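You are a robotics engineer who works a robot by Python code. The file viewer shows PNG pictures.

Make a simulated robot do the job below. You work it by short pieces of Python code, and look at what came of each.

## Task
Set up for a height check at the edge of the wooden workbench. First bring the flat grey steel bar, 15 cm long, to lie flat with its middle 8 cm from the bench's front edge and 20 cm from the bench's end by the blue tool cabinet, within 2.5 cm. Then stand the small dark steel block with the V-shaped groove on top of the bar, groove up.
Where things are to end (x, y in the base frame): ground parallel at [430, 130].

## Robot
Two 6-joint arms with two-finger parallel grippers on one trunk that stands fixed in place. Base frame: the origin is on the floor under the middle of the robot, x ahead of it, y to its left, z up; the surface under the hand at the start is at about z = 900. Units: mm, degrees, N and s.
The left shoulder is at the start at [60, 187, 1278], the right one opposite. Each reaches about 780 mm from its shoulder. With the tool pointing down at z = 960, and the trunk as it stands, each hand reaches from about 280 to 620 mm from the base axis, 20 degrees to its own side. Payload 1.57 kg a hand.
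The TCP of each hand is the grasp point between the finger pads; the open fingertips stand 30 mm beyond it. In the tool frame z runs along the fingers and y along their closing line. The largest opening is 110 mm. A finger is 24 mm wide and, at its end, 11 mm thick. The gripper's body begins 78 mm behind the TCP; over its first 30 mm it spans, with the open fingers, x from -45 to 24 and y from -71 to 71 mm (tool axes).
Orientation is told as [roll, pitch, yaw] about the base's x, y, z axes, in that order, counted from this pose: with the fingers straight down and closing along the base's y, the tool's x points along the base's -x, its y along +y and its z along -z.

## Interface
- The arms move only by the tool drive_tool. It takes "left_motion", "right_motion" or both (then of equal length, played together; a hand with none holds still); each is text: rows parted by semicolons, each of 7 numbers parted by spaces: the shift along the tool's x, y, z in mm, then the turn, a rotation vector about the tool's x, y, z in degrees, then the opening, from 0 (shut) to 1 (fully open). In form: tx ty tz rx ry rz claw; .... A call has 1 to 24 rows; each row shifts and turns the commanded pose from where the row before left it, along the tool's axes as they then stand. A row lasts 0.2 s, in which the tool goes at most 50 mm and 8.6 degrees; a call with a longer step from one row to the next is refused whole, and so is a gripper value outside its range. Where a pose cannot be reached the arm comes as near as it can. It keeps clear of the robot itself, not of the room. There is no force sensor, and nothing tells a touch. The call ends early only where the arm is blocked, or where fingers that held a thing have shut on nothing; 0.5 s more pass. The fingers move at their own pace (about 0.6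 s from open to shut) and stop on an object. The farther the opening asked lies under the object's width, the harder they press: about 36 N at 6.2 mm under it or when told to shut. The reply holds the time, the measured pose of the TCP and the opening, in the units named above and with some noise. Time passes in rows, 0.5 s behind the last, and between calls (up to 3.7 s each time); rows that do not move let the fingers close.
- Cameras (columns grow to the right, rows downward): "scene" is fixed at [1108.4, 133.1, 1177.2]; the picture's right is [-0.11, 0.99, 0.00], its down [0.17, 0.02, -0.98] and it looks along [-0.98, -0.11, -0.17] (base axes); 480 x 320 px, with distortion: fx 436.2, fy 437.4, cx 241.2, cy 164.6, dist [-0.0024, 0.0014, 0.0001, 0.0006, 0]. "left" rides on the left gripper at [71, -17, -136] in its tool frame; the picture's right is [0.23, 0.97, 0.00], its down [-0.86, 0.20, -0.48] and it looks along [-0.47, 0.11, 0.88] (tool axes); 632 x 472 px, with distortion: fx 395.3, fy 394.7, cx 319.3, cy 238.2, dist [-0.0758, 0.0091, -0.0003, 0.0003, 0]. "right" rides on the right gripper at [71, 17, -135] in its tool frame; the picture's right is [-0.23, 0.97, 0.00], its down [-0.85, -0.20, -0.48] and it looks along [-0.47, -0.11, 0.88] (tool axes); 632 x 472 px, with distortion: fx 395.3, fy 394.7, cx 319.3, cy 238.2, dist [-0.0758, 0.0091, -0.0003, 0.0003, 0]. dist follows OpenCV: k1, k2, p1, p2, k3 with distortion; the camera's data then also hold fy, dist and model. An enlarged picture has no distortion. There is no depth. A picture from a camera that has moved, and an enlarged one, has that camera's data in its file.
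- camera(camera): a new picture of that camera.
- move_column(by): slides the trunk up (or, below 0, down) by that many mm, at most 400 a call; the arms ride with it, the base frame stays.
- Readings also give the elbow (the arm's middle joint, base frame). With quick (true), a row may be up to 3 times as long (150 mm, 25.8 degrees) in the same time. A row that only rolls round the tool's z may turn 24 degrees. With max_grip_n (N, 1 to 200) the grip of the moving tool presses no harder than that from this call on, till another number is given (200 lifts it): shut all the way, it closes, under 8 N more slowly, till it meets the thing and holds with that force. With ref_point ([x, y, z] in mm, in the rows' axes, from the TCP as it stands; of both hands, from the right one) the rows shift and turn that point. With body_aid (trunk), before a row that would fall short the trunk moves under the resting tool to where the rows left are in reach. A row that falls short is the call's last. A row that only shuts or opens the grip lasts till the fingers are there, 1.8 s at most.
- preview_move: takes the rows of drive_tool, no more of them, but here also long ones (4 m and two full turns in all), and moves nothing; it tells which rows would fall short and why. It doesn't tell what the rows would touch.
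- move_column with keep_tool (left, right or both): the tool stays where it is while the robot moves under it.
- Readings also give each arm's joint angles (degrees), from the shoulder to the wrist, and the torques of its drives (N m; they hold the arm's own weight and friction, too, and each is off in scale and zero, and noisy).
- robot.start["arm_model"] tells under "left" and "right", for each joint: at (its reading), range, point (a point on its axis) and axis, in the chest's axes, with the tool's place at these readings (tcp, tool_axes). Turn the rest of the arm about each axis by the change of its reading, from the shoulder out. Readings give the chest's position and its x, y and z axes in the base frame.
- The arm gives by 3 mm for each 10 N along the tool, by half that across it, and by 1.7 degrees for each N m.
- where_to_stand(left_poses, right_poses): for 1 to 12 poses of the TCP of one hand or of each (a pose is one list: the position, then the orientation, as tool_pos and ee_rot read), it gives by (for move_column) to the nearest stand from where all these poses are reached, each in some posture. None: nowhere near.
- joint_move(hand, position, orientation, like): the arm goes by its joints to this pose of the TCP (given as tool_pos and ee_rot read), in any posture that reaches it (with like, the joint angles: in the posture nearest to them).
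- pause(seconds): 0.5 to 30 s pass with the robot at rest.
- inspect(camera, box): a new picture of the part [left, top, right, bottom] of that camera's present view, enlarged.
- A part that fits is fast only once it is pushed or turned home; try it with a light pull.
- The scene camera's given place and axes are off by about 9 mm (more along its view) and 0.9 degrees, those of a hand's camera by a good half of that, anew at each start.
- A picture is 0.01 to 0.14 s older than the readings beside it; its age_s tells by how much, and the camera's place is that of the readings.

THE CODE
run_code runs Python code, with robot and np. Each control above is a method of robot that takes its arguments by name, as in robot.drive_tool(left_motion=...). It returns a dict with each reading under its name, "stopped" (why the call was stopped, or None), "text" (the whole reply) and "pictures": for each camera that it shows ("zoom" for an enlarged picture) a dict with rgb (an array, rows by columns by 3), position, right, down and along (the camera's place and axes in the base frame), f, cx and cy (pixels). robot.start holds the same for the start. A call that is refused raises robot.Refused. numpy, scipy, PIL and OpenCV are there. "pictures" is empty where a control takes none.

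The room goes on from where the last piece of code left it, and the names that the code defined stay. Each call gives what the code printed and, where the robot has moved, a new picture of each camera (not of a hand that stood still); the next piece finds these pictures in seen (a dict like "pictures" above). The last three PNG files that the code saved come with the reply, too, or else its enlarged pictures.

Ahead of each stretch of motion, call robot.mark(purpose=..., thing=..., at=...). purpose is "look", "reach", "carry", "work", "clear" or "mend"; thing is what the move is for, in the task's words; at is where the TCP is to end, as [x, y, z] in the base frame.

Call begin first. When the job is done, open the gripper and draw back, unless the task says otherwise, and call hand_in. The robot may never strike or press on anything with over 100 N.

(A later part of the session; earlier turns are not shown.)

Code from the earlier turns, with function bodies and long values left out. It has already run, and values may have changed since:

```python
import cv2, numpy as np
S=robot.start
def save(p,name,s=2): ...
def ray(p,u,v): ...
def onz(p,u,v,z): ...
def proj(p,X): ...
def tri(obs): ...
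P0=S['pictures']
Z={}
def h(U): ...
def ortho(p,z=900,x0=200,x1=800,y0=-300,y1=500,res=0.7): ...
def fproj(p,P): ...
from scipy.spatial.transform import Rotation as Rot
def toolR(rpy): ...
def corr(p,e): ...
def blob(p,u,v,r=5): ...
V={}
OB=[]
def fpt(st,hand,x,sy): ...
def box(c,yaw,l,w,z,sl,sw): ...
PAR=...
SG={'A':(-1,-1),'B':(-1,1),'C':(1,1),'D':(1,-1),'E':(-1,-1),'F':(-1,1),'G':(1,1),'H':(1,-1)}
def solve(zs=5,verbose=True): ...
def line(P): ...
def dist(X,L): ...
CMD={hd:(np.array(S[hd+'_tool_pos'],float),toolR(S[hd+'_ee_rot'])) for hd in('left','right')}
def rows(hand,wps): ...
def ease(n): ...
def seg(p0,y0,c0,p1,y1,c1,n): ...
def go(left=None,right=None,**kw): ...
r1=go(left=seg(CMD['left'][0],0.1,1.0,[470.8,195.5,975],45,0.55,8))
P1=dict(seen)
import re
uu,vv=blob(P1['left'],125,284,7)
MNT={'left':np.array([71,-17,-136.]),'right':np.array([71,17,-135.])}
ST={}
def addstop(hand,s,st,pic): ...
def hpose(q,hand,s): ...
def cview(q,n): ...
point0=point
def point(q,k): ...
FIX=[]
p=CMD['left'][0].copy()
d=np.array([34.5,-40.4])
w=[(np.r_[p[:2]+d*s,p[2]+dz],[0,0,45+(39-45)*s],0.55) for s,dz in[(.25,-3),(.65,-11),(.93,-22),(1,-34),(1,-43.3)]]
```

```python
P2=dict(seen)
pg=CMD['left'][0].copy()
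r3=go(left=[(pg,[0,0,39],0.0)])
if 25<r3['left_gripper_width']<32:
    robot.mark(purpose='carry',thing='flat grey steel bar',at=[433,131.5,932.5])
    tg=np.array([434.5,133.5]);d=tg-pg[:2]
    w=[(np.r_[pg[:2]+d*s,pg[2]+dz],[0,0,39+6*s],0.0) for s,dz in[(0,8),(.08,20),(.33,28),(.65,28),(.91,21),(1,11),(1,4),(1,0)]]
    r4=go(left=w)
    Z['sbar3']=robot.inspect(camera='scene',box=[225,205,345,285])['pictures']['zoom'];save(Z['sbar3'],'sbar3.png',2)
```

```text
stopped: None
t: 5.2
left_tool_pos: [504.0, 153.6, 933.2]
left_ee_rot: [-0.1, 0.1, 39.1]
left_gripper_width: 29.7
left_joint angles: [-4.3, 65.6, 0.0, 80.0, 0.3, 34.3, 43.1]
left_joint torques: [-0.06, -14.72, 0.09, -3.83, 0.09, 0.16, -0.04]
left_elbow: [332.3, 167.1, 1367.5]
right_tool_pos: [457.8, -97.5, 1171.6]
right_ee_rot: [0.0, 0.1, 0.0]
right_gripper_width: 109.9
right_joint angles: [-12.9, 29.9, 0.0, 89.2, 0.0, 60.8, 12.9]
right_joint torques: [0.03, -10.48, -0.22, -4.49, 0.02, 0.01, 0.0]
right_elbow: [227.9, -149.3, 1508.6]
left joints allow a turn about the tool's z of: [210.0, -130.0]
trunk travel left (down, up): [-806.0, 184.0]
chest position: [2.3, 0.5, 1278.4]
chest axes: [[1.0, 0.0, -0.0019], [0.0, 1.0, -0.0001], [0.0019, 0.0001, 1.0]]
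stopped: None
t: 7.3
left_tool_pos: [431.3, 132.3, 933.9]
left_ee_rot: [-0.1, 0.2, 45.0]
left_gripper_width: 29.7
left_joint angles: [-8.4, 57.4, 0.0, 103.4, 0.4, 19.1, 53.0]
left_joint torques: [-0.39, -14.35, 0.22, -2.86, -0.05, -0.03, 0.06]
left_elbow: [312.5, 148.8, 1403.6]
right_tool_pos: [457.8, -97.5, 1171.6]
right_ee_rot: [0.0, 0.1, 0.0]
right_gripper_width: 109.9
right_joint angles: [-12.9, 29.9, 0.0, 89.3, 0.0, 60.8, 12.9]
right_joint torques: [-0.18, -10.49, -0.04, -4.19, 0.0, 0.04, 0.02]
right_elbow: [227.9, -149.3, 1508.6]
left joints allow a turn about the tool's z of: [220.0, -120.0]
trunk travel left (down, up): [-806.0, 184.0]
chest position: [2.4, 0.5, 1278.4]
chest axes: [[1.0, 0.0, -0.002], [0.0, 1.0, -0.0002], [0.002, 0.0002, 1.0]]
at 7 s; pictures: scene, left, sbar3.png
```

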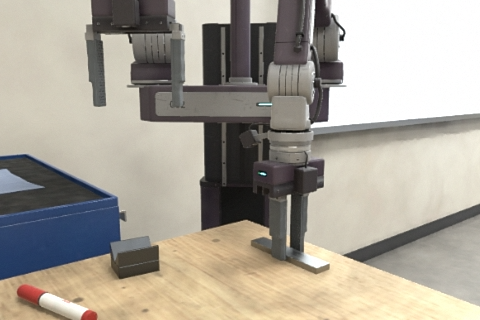

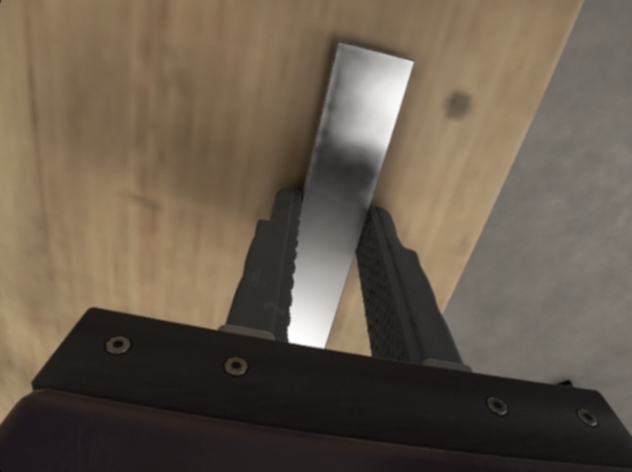

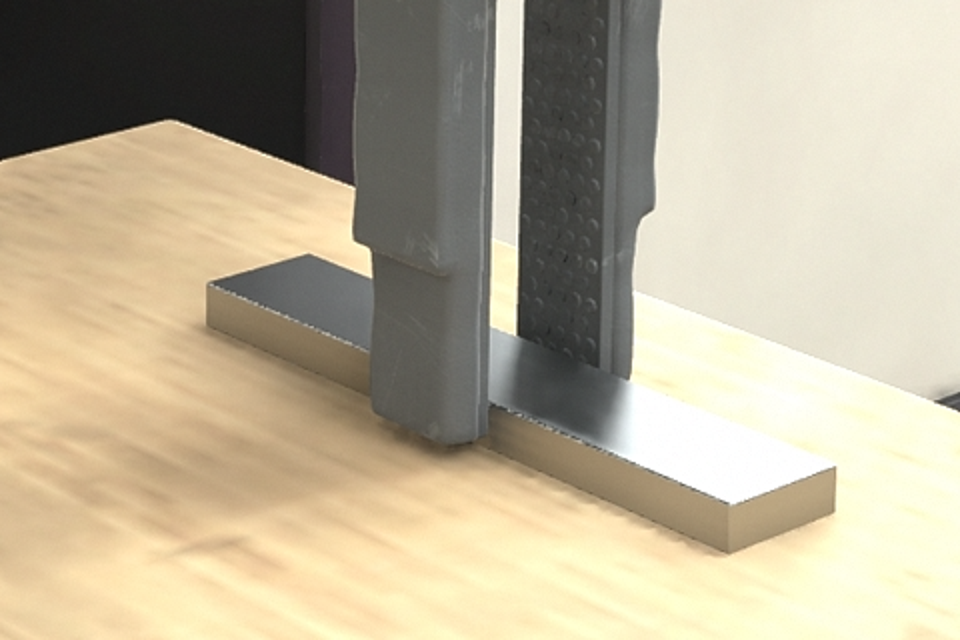

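```python
P4=dict(seen)
p=CMD['left'][0].copy();p[2]-=0.7
end=np.array([410,330,1110.])
robot.mark(purpose='clear',thing='flat grey steel bar',at=list(end))
w=[(p,[0,0,45],0.0),(p,[0,0,45],0.5)]
for s,z in [(0,.1),(.03,.3),(.15,.52),(.33,.7),(.54,.84),(.75,.94),(.91,.99),(1,1)]:
    w.append((np.r_[p[:2]+(end[:2]-p[:2])*s,p[2]+(end[2]-p[2])*z],[0,0,45],0.5+0.5*z))
r5=go(left=w)
robot.mark(purpose='reach',thing='small dark steel block with the V-shaped groove',at=[502.5,-97,938])
r6=go(right=seg(CMD['right'][0],0,1.0,[502.5,-97,997],-53.7,0.75,8+1))
Z['sblk2']=robot.inspect(camera='scene',box=[80,200,200,280])['pictures']['zoom']
Z['rblk2']=robot.inspect(camera='right',box=[180,80,460,290])['pictures']['zoom']
Z['sbar4']=robot.inspect(camera='scene',box=[235,215,340,285])['pictures']['zoom']
for k in ['sblk2','rblk2','sbar4']: save(Z[k],k+'.png',2)
```

```text
stopped: None
t: 10.0
left_tool_pos: [408.7, 329.9, 1109.3]
left_ee_rot: [-0.1, 0.0, 44.8]
left_gripper_width: 109.5
left_joint angles: [22.2, 30.3, 0.0, 104.6, 0.1, 45.0, 22.5]
left_joint torques: [-0.55, -11.18, 0.08, -3.88, -0.06, -0.03, 0.05]
left_elbow: [220.5, 256.7, 1506.8]
right_tool_pos: [457.7, -96.9, 1171.6]
right_ee_rot: [-0.1, 0.1, 0.0]
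right_gripper_width: 109.9
right_joint angles: [-12.8, 30.1, 0.0, 89.1, 0.0, 60.9, 12.8]
right_joint torques: [0.11, -10.77, -0.37, -4.2, 0.03, 0.01, 0.06]
right_elbow: [229.3, -148.3, 1508.0]
left joints allow a turn about the tool's z of: [190.0, -150.0]
trunk travel left (down, up): [-806.0, 184.0]
chest position: [1.2, 0.8, 1276.5]
chest axes: [[1.0, 0.0, -0.0014], [0.0, 1.0, -0.0006], [0.0014, 0.0006, 1.0]]
stopped: None
t: 12.3
left_tool_pos: [408.9, 329.7, 1109.3]
left_ee_rot: [0.0, 0.0, 44.8]
left_gripper_width: 109.5
left_joint angles: [22.2, 30.2, 0.0, 104.7, 0.0, 44.9, 22.7]
left_joint torques: [-0.16, -10.77, 0.15, -4.16, 0.01, 0.08, 0.02]
left_elbow: [220.5, 256.7, 1506.8]
right_tool_pos: [503.9, -96.1, 997.7]
right_ee_rot: [0.0, -0.2, -53.7]
right_gripper_width: 81.9
right_joint angles: [-11.6, 56.9, 0.0, 81.2, -0.1, 41.6, 65.4]
right_joint torques: [-0.36, -13.17, -0.07, -3.52, -0.07, 0.1, 0.13]
right_elbow: [311.5, -134.1, 1406.0]
right joints allow a turn about the tool's z of: [100.0, -230.0]
trunk travel left (down, up): [-806.0, 184.0]
chest position: [1.7, 0.9, 1276.5]
chest axes: [[1.0, 0.0, -0.0018], [0.0, 1.0, -0.0007], [0.0018, 0.0007, 1.0]]
at 12 s; pictures: scene, right, left, sblk2.png, rblk2.png, sbar4.png
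```

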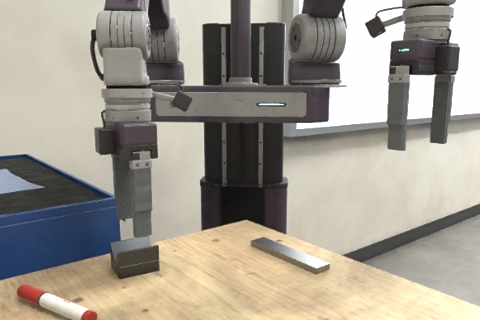

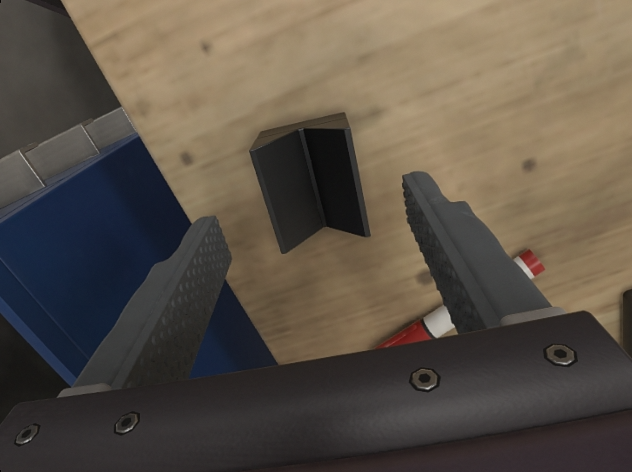

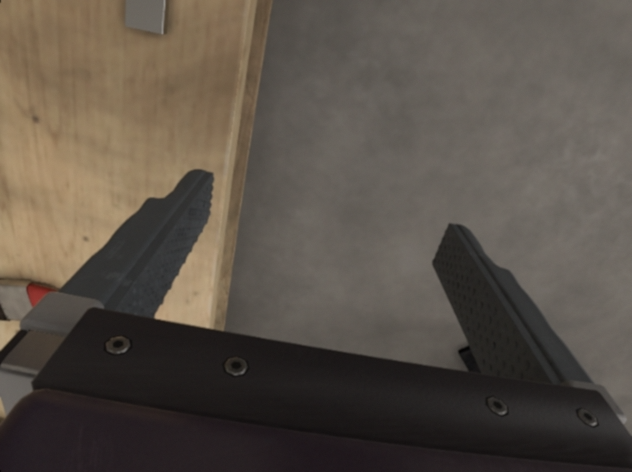

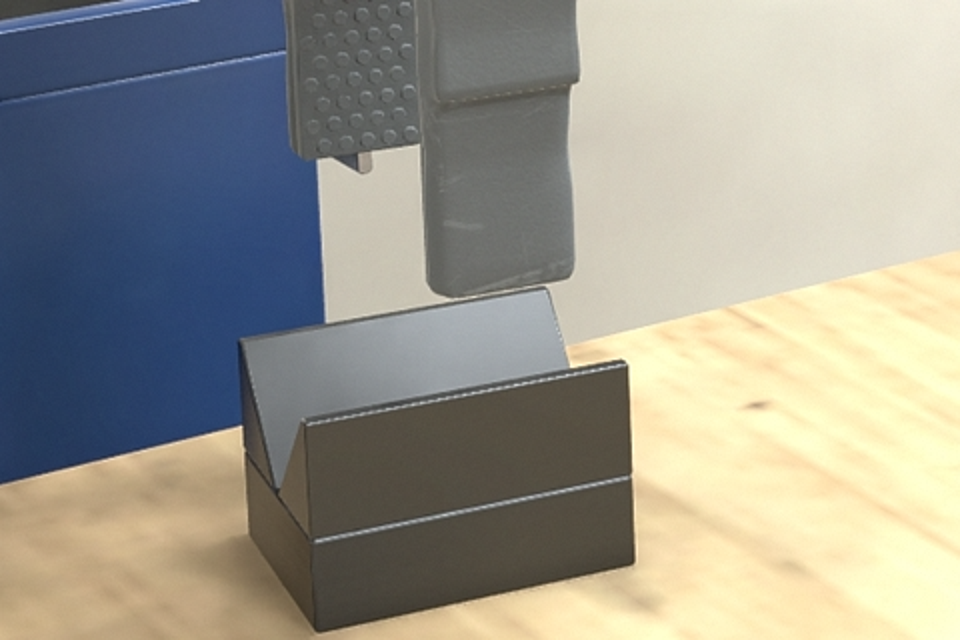

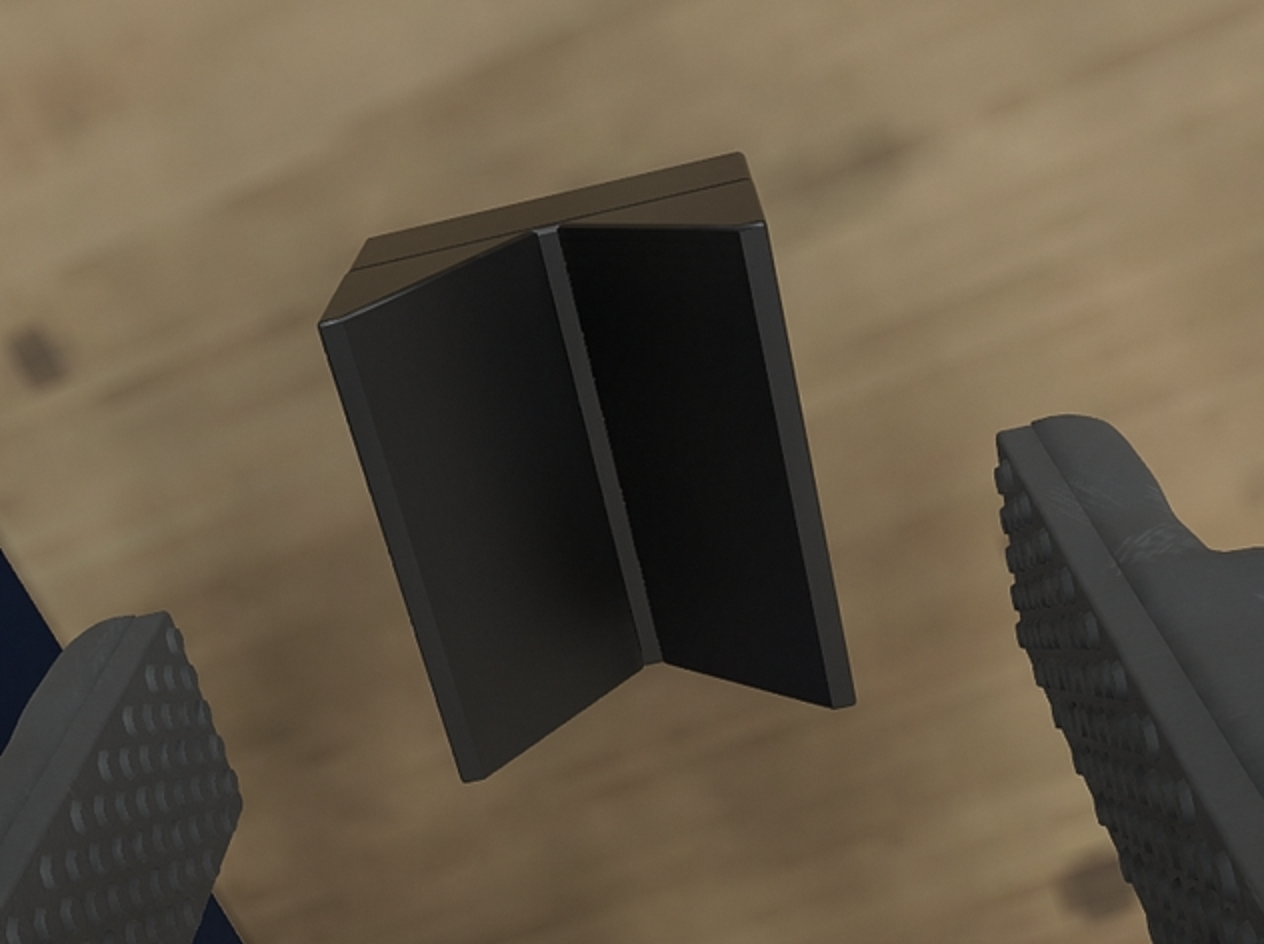

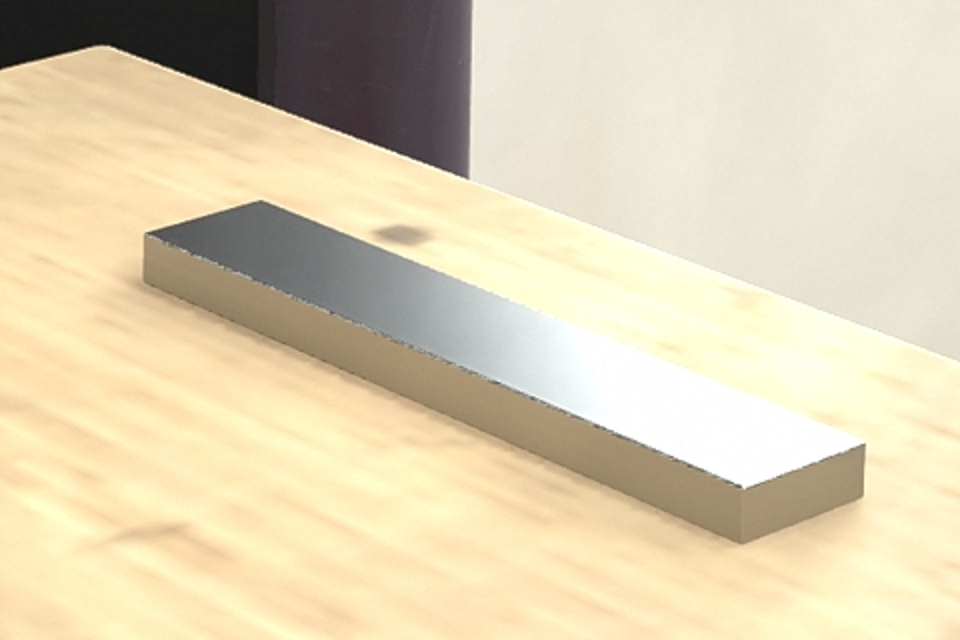

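```python
P6=dict(seen)
addstop('right',1,r6,Z['rblk2'])
V['rblk2']=(Z['rblk2'],'right',1);V['sblk2']=(Z['sblk2'],'scene',2);V['sbar4']=(Z['sbar4'],'scene',2);V['right1']=(P6['right'],'right',1)
PAR['bar2']=np.array([430,130,45.])
for n,k,u,v,s in [('rblk2','E',318,323,1.5),('rblk2','F',765,221,1.5),('rblk2','G',857,705,1.5),('rblk2','H',462,783,1.5),('rblk2','Eb',367,239,1.5),('rblk2','Fb',743,151,1.5),
 ('rblk2','f:right:1:12:-1',167,610,2.5),('rblk2','f:right:1:-12:-1',243,806,4),('rblk2','f:right:1:12:1',997,433,2.5),
 ('sblk2','E',549,286,1.5),('sblk2','F',627,363,1.5),('sblk2','G',306,424,1.5),('sblk2','H',238,339,1.5),('sblk2','Gb',317,632,1.5),('sblk2','Fb',635,564,1.5),('sblk2','f:right:1:-12:-1',306,160,1.5),
 ('sbar4','A2',144,234,1.5),('sbar4','B2',262,200,1.5),('sbar4','C2',866,444,1.5),('sbar4','D2',743,488,1.5),('sbar4','Ab2',144,282,1.5),('sbar4','Cb2',863,496,1.5),('sbar4','Db2',741,543,1.5)]: OB.append((n,k,h(u),h(v),s))
for k,u,v in [('k1',186,159),('k2',205,47),('k4',529,165)]:
    uu,vv=blob(P6['right'],u,v,9);OB.append(('right1',k,uu,vv,0.8))
solve()
hp=hpose(PAR,'right',1)[0];print('hand',hp,'block-hand',PAR['blk'][:2]-hp[:2],PAR['zt']-hp[2])
txt,_=rows('right',[([502,-97,938],[0,0,-54],.8),([502,-97,980],[0,0,-54],.8),([470,0,980],[0,0,-50],.8),([430,130,980],[0,0,-45],.8),([430,130,947],[0,0,-45],.8),([430,130,1020],[0,0,-45],.8),([430,-50,1110],[0,0,-45],.8)])
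print(robot.preview_move(right_motion=txt)['text'])
```

```text
right 1 tcp by cam [503.1 -97.2 997.2] reading-cam [0.8 1.1 0.5]
scene [ 1.45  4.55  9.28 -0.19 -0.37 -0.  ] +- [2.01 1.4  1.33 0.11 0.17 0.06]
left [-3.8  -7.15 -4.1   0.16 -0.27  0.14] +- [0.56 0.58 0.61 0.16 0.14 0.13]
right [ 1.78 -5.36  4.59  0.33  0.18 -0.3 ] +- [0.53 0.53 0.51 0.15 0.14 0.13]
zt [899.74] +- [0.64]
bar [469.32 194.42  45.24] +- [0.7  0.61 0.2 ]
bard [148.88  29.34   9.39] +- [0.35 0.18 0.22]
blk [503.06 -96.75 -53.69] +- [0.64 0.61 0.17]
blkd [59.25 49.12 39.32] +- [0.19 0.18 0.22]
bar1 [502.41 151.2   38.94] +- [0.69 0.6  0.19]
bar2 [430.17 130.97  45.17] +- [0.89 0.61 0.27]
rms 0.5259995471933108
  big scene0 k2 [0.2 2.6]
hand [502.9 -96.9 997. ] block-hand [0.2 0.1] [-97.3]
every row is in reach
at 12 s; pictures: scene
```

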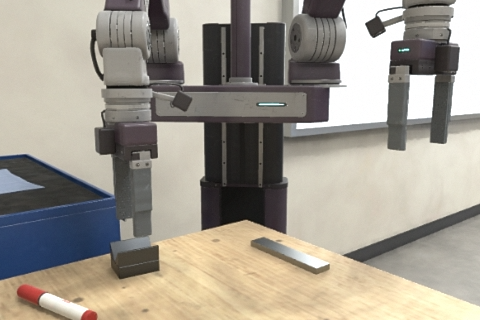

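```python
p=CMD['right'][0].copy()
r7=go(right=seg(p,-53.7,.75,[p[0]+.2,p[1]+.1,937],-53.7,.75,4))
```

```text
stopped: None
t: 14.3
left_tool_pos: [408.9, 329.7, 1109.2]
left_ee_rot: [0.0, 0.0, 44.8]
left_gripper_width: 109.5
left_joint angles: [22.2, 30.2, 0.0, 104.7, 0.0, 44.9, 22.7]
left_joint torques: [-0.14, -11.14, 0.18, -3.97, 0.02, 0.01, 0.02]
left_elbow: [220.5, 256.7, 1506.8]
right_tool_pos: [501.0, -94.6, 937.9]
right_ee_rot: [-0.1, -0.1, -53.7]
right_gripper_width: 81.9
right_joint angles: [-11.7, 65.6, 0.0, 78.3, -0.2, 36.0, 65.6]
right_joint torques: [0.12, -13.45, -0.4, -3.65, 0.02, 0.06, 0.05]
right_elbow: [328.1, -134.1, 1367.5]
right joints allow a turn about the tool's z of: [100.0, -230.0]
trunk travel left (down, up): [-806.0, 184.0]
chest position: [1.7, 0.9, 1276.5]
chest axes: [[1.0, 0.0, -0.0018], [0.0, 1.0, -0.0007], [0.0018, 0.0007, 1.0]]
at 14 s; pictures: scene, right
```

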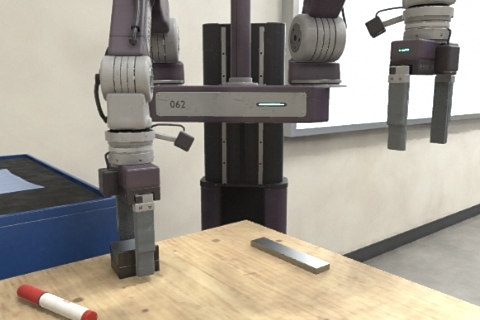

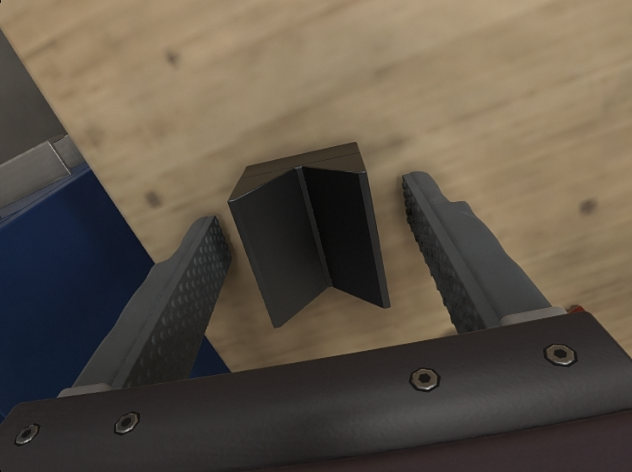

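```python
P7=dict(seen)
pb=CMD['right'][0].copy()
r8=go(right=[(pb,[0,0,-53.7],0.0)])
Pg=robot.camera(camera='right')['pictures']['right']
if 45<r8['right_gripper_width']<52:
    robot.mark(purpose='carry',thing='small dark steel block with the V-shaped groove',at=[428.5,133,947.5])
    tg=np.array([429.0,131.5]);d=tg-pb[:2]
    w=[(np.r_[pb[:2]+d*s,pb[2]+dz],[0,0,-53.7+8.7*s],0.0) for s,dz in[(0,8),(.03,22),(.11,37),(.24,47),(.39,52),(.55,53),(.70,52),(.83,48),(.93,42),(.985,35),(1,28)]]
    r9=go(right=w)
    Z['sb5']=robot.inspect(camera='scene',box=[228,200,348,280])['pictures']['zoom']
    Z['rb5']=robot.inspect(camera='right',box=[120,60,500,345])['pictures']['zoom']
    for k in ['sb5','rb5']: save(Z[k],k+'.png',2)
```

```text
stopped: None
t: 15.3
left_tool_pos: [408.8, 329.9, 1109.2]
left_ee_rot: [0.0, 0.0, 44.8]
left_gripper_width: 109.5
left_joint angles: [22.2, 30.2, 0.0, 104.7, 0.0, 44.9, 22.7]
left_joint torques: [-0.26, -10.75, 0.13, -4.19, 0.01, 0.04, 0.02]
left_elbow: [220.5, 256.7, 1506.8]
right_tool_pos: [501.7, -95.7, 937.8]
right_ee_rot: [-0.1, -0.1, -53.7]
right_gripper_width: 49.8
right_joint angles: [-11.8, 65.8, 0.0, 77.8, -0.3, 36.3, 65.7]
right_joint torques: [0.33, -13.64, -0.56, -3.61, -0.26, -0.29, 0.05]
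right_elbow: [327.7, -129.9, 1362.0]
right joints allow a turn about the tool's z of: [100.0, -230.0]
trunk travel left (down, up): [-806.0, 184.0]
chest position: [1.6, 1.1, 1276.5]
chest axes: [[1.0, 0.0, -0.0017], [0.0, 1.0, -0.0008], [0.0017, 0.0008, 1.0]]
stopped: None
t: 18.5
left_tool_pos: [409.2, 330.2, 1109.0]
left_ee_rot: [0.0, 0.0, 44.8]
left_gripper_width: 109.5
left_joint angles: [22.1, 30.2, 0.0, 104.8, -0.1, 44.9, 22.8]
left_joint torques: [-0.26, -10.92, 0.1, -4.18, 0.02, 0.04, 0.02]
left_elbow: [222.4, 253.6, 1508.3]
right_tool_pos: [430.4, 131.5, 964.6]
right_ee_rot: [-0.1, 0.0, -45.3]
right_gripper_width: 49.8
right_joint angles: [-40.8, 68.1, 0.0, 64.1, 0.0, 47.6, 86.1]
right_joint torques: [0.12, -17.87, -0.23, -5.31, 0.06, -0.09, 0.01]
right_elbow: [269.6, -5.8, 1353.6]
right joints allow a turn about the tool's z of: [80.0, -250.0]
trunk travel left (down, up): [-806.0, 184.0]
chest position: [2.6, 1.8, 1277.5]
chest axes: [[1.0, 0.0, -0.0022], [0.0, 1.0, -0.0016], [0.0022, 0.0016, 1.0]]
at 19 s; pictures: scene, right, sb5.png, rb5.png
```

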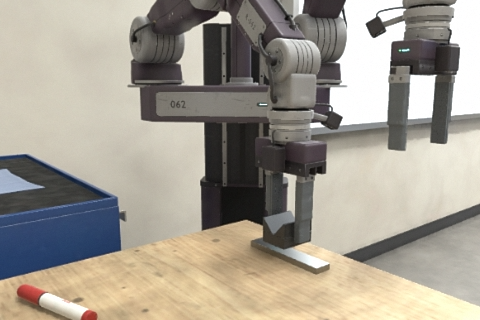

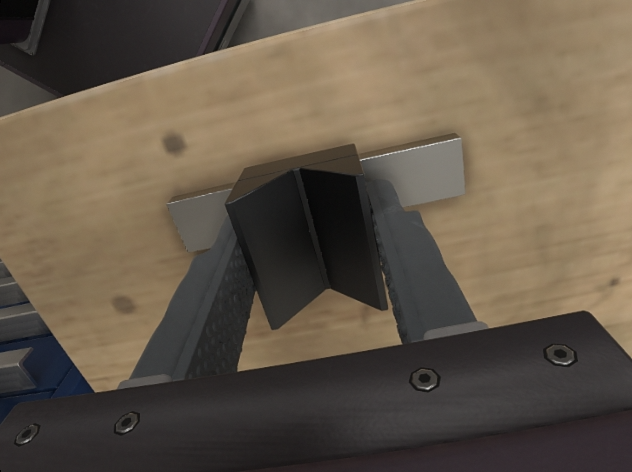

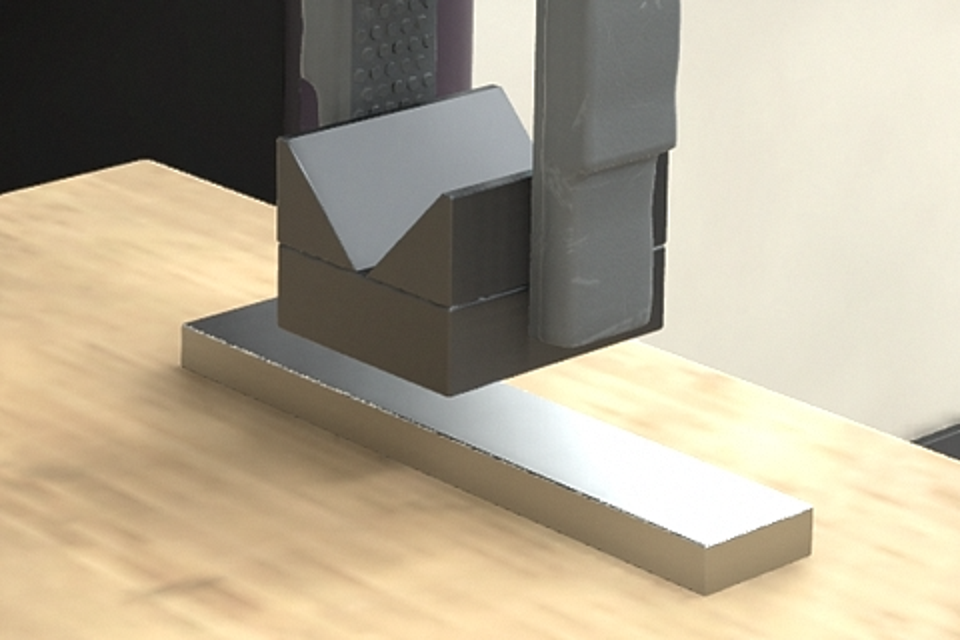

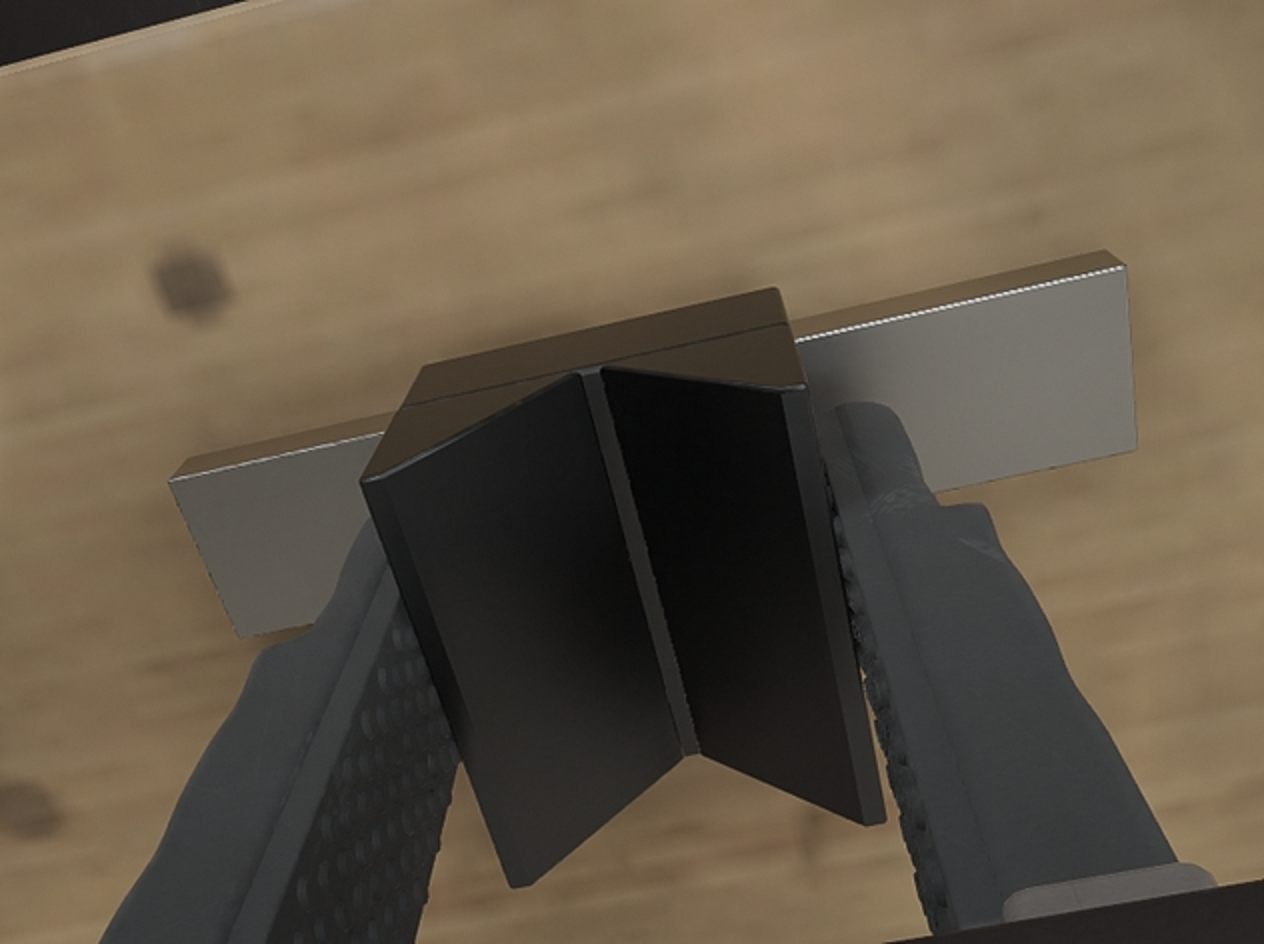

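```python
addstop('right',2,r9,Z['rb5'])
V['rb5']=(Z['rb5'],'right',2);V['sb5']=(Z['sb5'],'scene',3)
PAR['blk3']=np.array([431,130,-45,927.])
point1=point
def point(q,k):
    if k[0] in 'EFGH' and k[-1] in '34':
        b=q['blk'+k[-1]];d=q['blkd'];return box(b[:2],b[2],d[0],d[1],b[3]+(0 if 'b' in k else d[2]),*SG[k[0]])
    return point1(q,k)
for n,k,u,v in [('rb5','E3',360,481),('rb5','F3',807,386),('rb5','G3',887,822),('rb5','H3',510,889),('rb5','Eb3',422,366),('rb5','Fb3',779,287),
 ('rb5','B2',167,481),('rb5','A2',239,639),('rb5','C2',1127,265),('rb5','D2',1137,449),('rb5','Bb2',186,459),('rb5','Cb2',1108,250),
 ('sb5','H3',277,138),('sb5','E3',497,85),('sb5','G3',452,199),('sb5','Hb3',279,327),('sb5','Gb3',449,397),('sb5','Fb3',663,327),
 ('sb5','A2',182,325),('sb5','C2',813,508),('sb5','D2',706,547),('sb5','Db2',705,595)]: OB.append((n,k,h(u),h(v),1.5))
solve()
print('bar-block',PAR['bar2'][:2]-PAR['blk3'][:2],'gap',PAR['blk3'][3]-PAR['zt'][0]-PAR['bard'][2])
```

```text
right 2 tcp by cam [430.  131.4 963.4] reading-cam [0.4 0.1 1.2]
scene [ 1.06  4.69  9.17 -0.2  -0.34  0.01] +- [1.93 1.31 1.29 0.1  0.16 0.06]
left [-3.78 -7.19 -4.11  0.15 -0.27  0.14] +- [0.56 0.57 0.6  0.15 0.14 0.13]
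right [ 1.83 -5.48  4.42  0.29  0.16 -0.31] +- [0.51 0.5  0.49 0.14 0.14 0.12]
zt [899.61] +- [0.58]
bar [469.47 194.44  45.22] +- [0.63 0.54 0.2 ]
bard [148.92  29.34   9.32] +- [0.33 0.17 0.2 ]
blk [503.16 -96.75 -53.7 ] +- [0.61 0.58 0.17]
blkd [59.22 49.15 39.28] +- [0.18 0.16 0.2 ]
bar1 [502.59 151.19  38.91] +- [0.63 0.53 0.19]
bar2 [430.39 131.03  45.06] +- [0.64 0.51 0.18]
blk3 [431.12 129.66 -45.42 926.41] +- [0.65 0.51 0.26 0.61]
rms 0.501103483106764
  big scene0 k2 [0.2 2.5]
bar-block [-0.7  1.4] gap 17.48732871625517
at 19 s; pictures: none, as the robot has not moved
```

```python
p=CMD['right'][0].copy()
w=[(p+np.array([-0.3*s,0.7*s,-dz]),[0,0,-45],0.0) for s,dz in[(.5,7),(1,13),(1,16.5),(1,18.7)]]
r10=go(right=w)
Z['sb6']=robot.inspect(camera='scene',box=[228,200,348,280])['pictures']['zoom'];save(Z['sb6'],'sb6.png',2)
```

```text
stopped: None
t: 19.5
left_tool_pos: [409.1, 330.2, 1109.0]
left_ee_rot: [0.0, 0.0, 44.8]
left_gripper_width: 109.5
left_joint angles: [22.1, 30.2, 0.0, 104.8, -0.1, 44.9, 22.8]
left_joint torques: [-0.13, -10.87, 0.11, -4.1, 0.02, 0.04, 0.02]
left_elbow: [222.4, 253.6, 1508.3]
right_tool_pos: [428.1, 132.8, 947.9]
right_ee_rot: [-0.1, -0.1, -45.3]
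right_gripper_width: 49.8
right_joint angles: [-41.0, 70.5, 0.0, 63.3, -0.1, 46.1, 86.4]
right_joint torques: [0.91, -17.1, 0.01, -4.42, -0.01, -0.03, 0.0]
right_elbow: [270.6, -2.0, 1340.6]
right joints allow a turn about the tool's z of: [80.0, -250.0]
trunk travel left (down, up): [-806.0, 184.0]
chest position: [2.5, 1.8, 1277.6]
chest axes: [[1.0, 0.0, -0.0021], [0.0, 1.0, -0.0016], [0.0021, 0.0016, 1.0]]
at 20 s; pictures: scene, right, sb6.png
```

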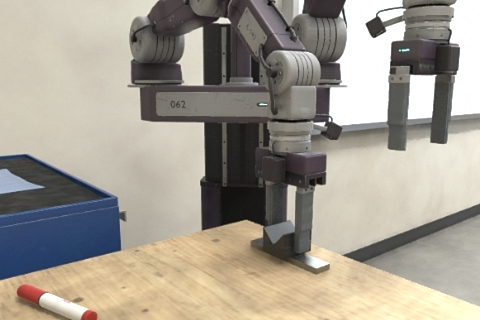

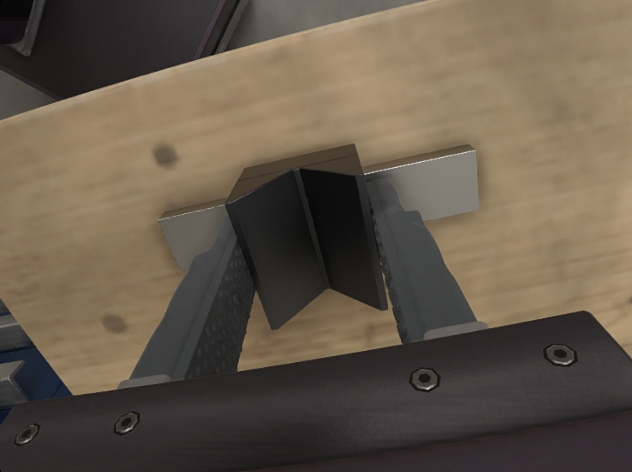

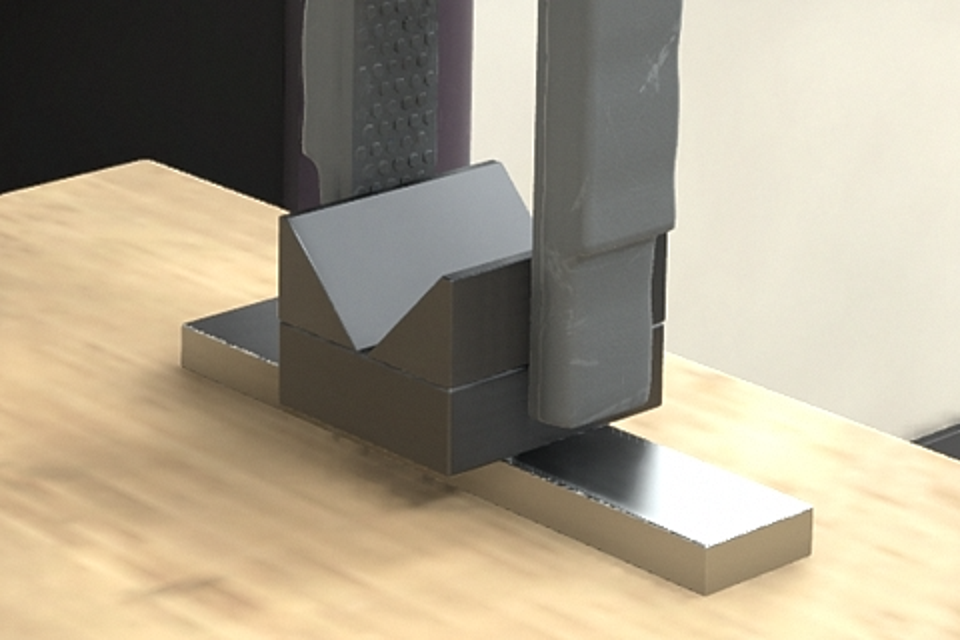

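```python
p=CMD['right'][0].copy();p[2]-=1.2
end=np.array([430,-20,1110.])
robot.mark(purpose='clear',thing='small dark steel block with the V-shaped groove',at=list(end))
w=[(p,[0,0,-45],0.0),(p,[0,0,-45],0.0),(p,[0,0,-45],0.72)]
for s,z in [(0,.1),(0,.3),(.07,.52),(.24,.72),(.48,.87),(.72,.96),(.91,1),(1,1)]:
    w.append((np.r_[p[:2]+(end[:2]-p[:2])*s,p[2]+(end[2]-p[2])*z],[0,0,-45],0.72+0.28*z))
r11=go(right=w)
Z['sb7']=robot.inspect(camera='scene',box=[228,200,348,280])['pictures']['zoom'];save(Z['sb7'],'sb7.png',2)
```

```text
stopped: None
t: 22.5
left_tool_pos: [409.2, 330.0, 1109.0]
left_ee_rot: [0.0, 0.0, 44.8]
left_gripper_width: 109.5
left_joint angles: [22.1, 30.4, 0.0, 104.5, 0.0, 45.0, 22.7]
left_joint torques: [-0.21, -11.53, 0.18, -3.84, 0.01, -0.02, 0.03]
left_elbow: [221.6, 253.7, 1507.6]
right_tool_pos: [430.3, -20.6, 1110.5]
right_ee_rot: [-0.2, -0.1, -44.8]
right_gripper_width: 109.0
right_joint angles: [-24.4, 35.0, 0.0, 95.5, -0.2, 49.5, 69.3]
right_joint torques: [-0.28, -10.75, -0.18, -4.42, -0.02, 0.08, 0.06]
right_elbow: [233.1, -104.2, 1492.2]
right joints allow a turn about the tool's z of: [100.0, -240.0]
trunk travel left (down, up): [-806.0, 184.0]
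chest position: [2.3, 0.8, 1276.8]
chest axes: [[1.0, 0.0, -0.0014], [0.0, 1.0, -0.001], [0.0014, 0.001, 1.0]]
at 22 s; pictures: scene, right, sb7.png
```

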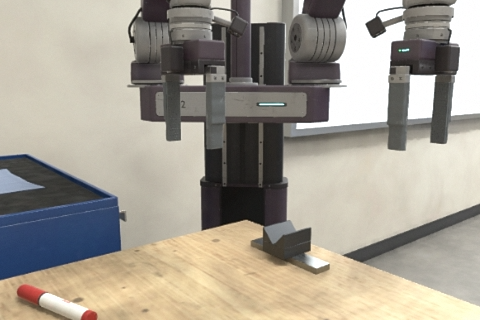

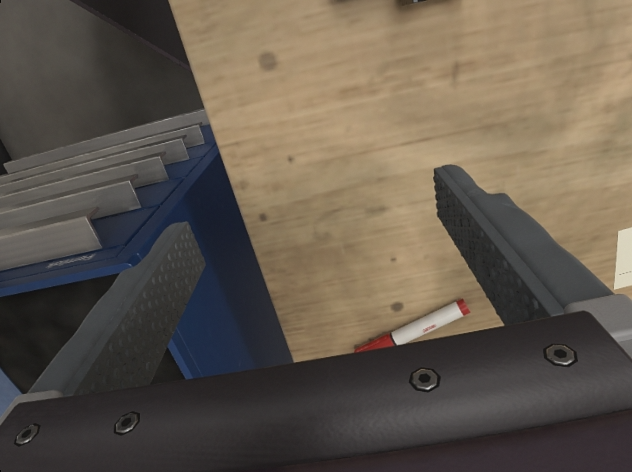

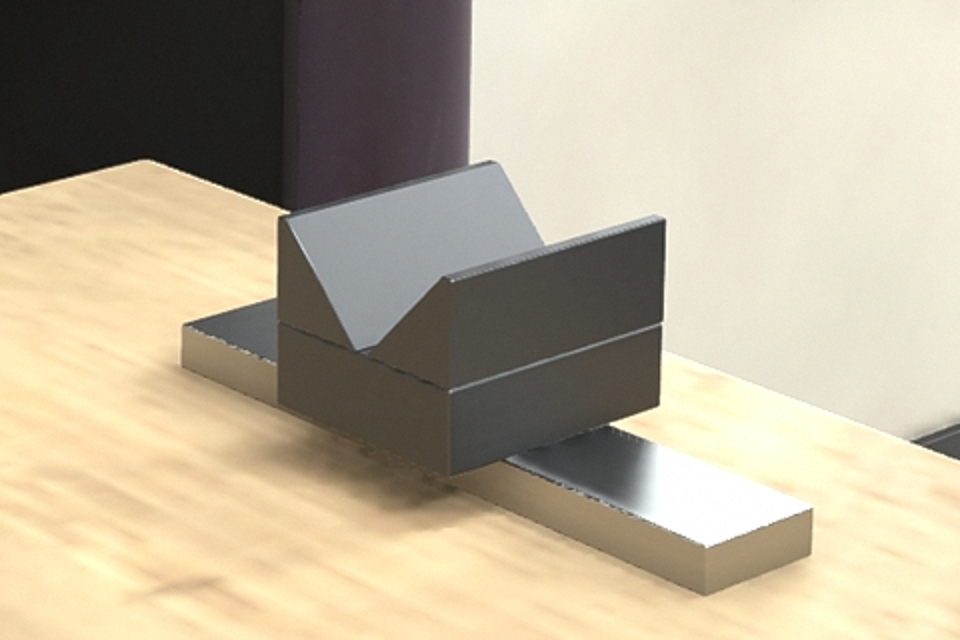

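```python
zt=PAR['zt'][0];zb=zt+PAR['bard'][2];c=corr(Z['sb7'],PAR['scene'])
bar=(onz(c,h(182),h(325),zb)+onz(c,h(813),h(508),zb))/2
blk=np.mean([onz(c,h(u),h(v),zb+PAR['blkd'][2]) for u,v in[(277,217),(496,160),(666,218),(451,282)]],0)
fe=np.array([onz(cview(PAR,'left0'),h(u),h(v),zt) for u,v in [(566,0),(715,250),(862,510)]])
ee=np.array([onz(cview(PAR,'right0'),h(u),h(v),zt) for u,v in [(627,0),(510,213),(385,448)]])
print('bar',bar,'block',blk,'front',dist(bar,line(fe)),'end',dist(bar,line(ee)))
```

```text
bar [430.6 131.  908.9] block [427.4 129.7 948.2] front 79.02889840095575 end 197.62116573480435
at 22 s; pictures: none, as the robot has not moved
```

Request:
hand_in()

```text
Handed in.
```

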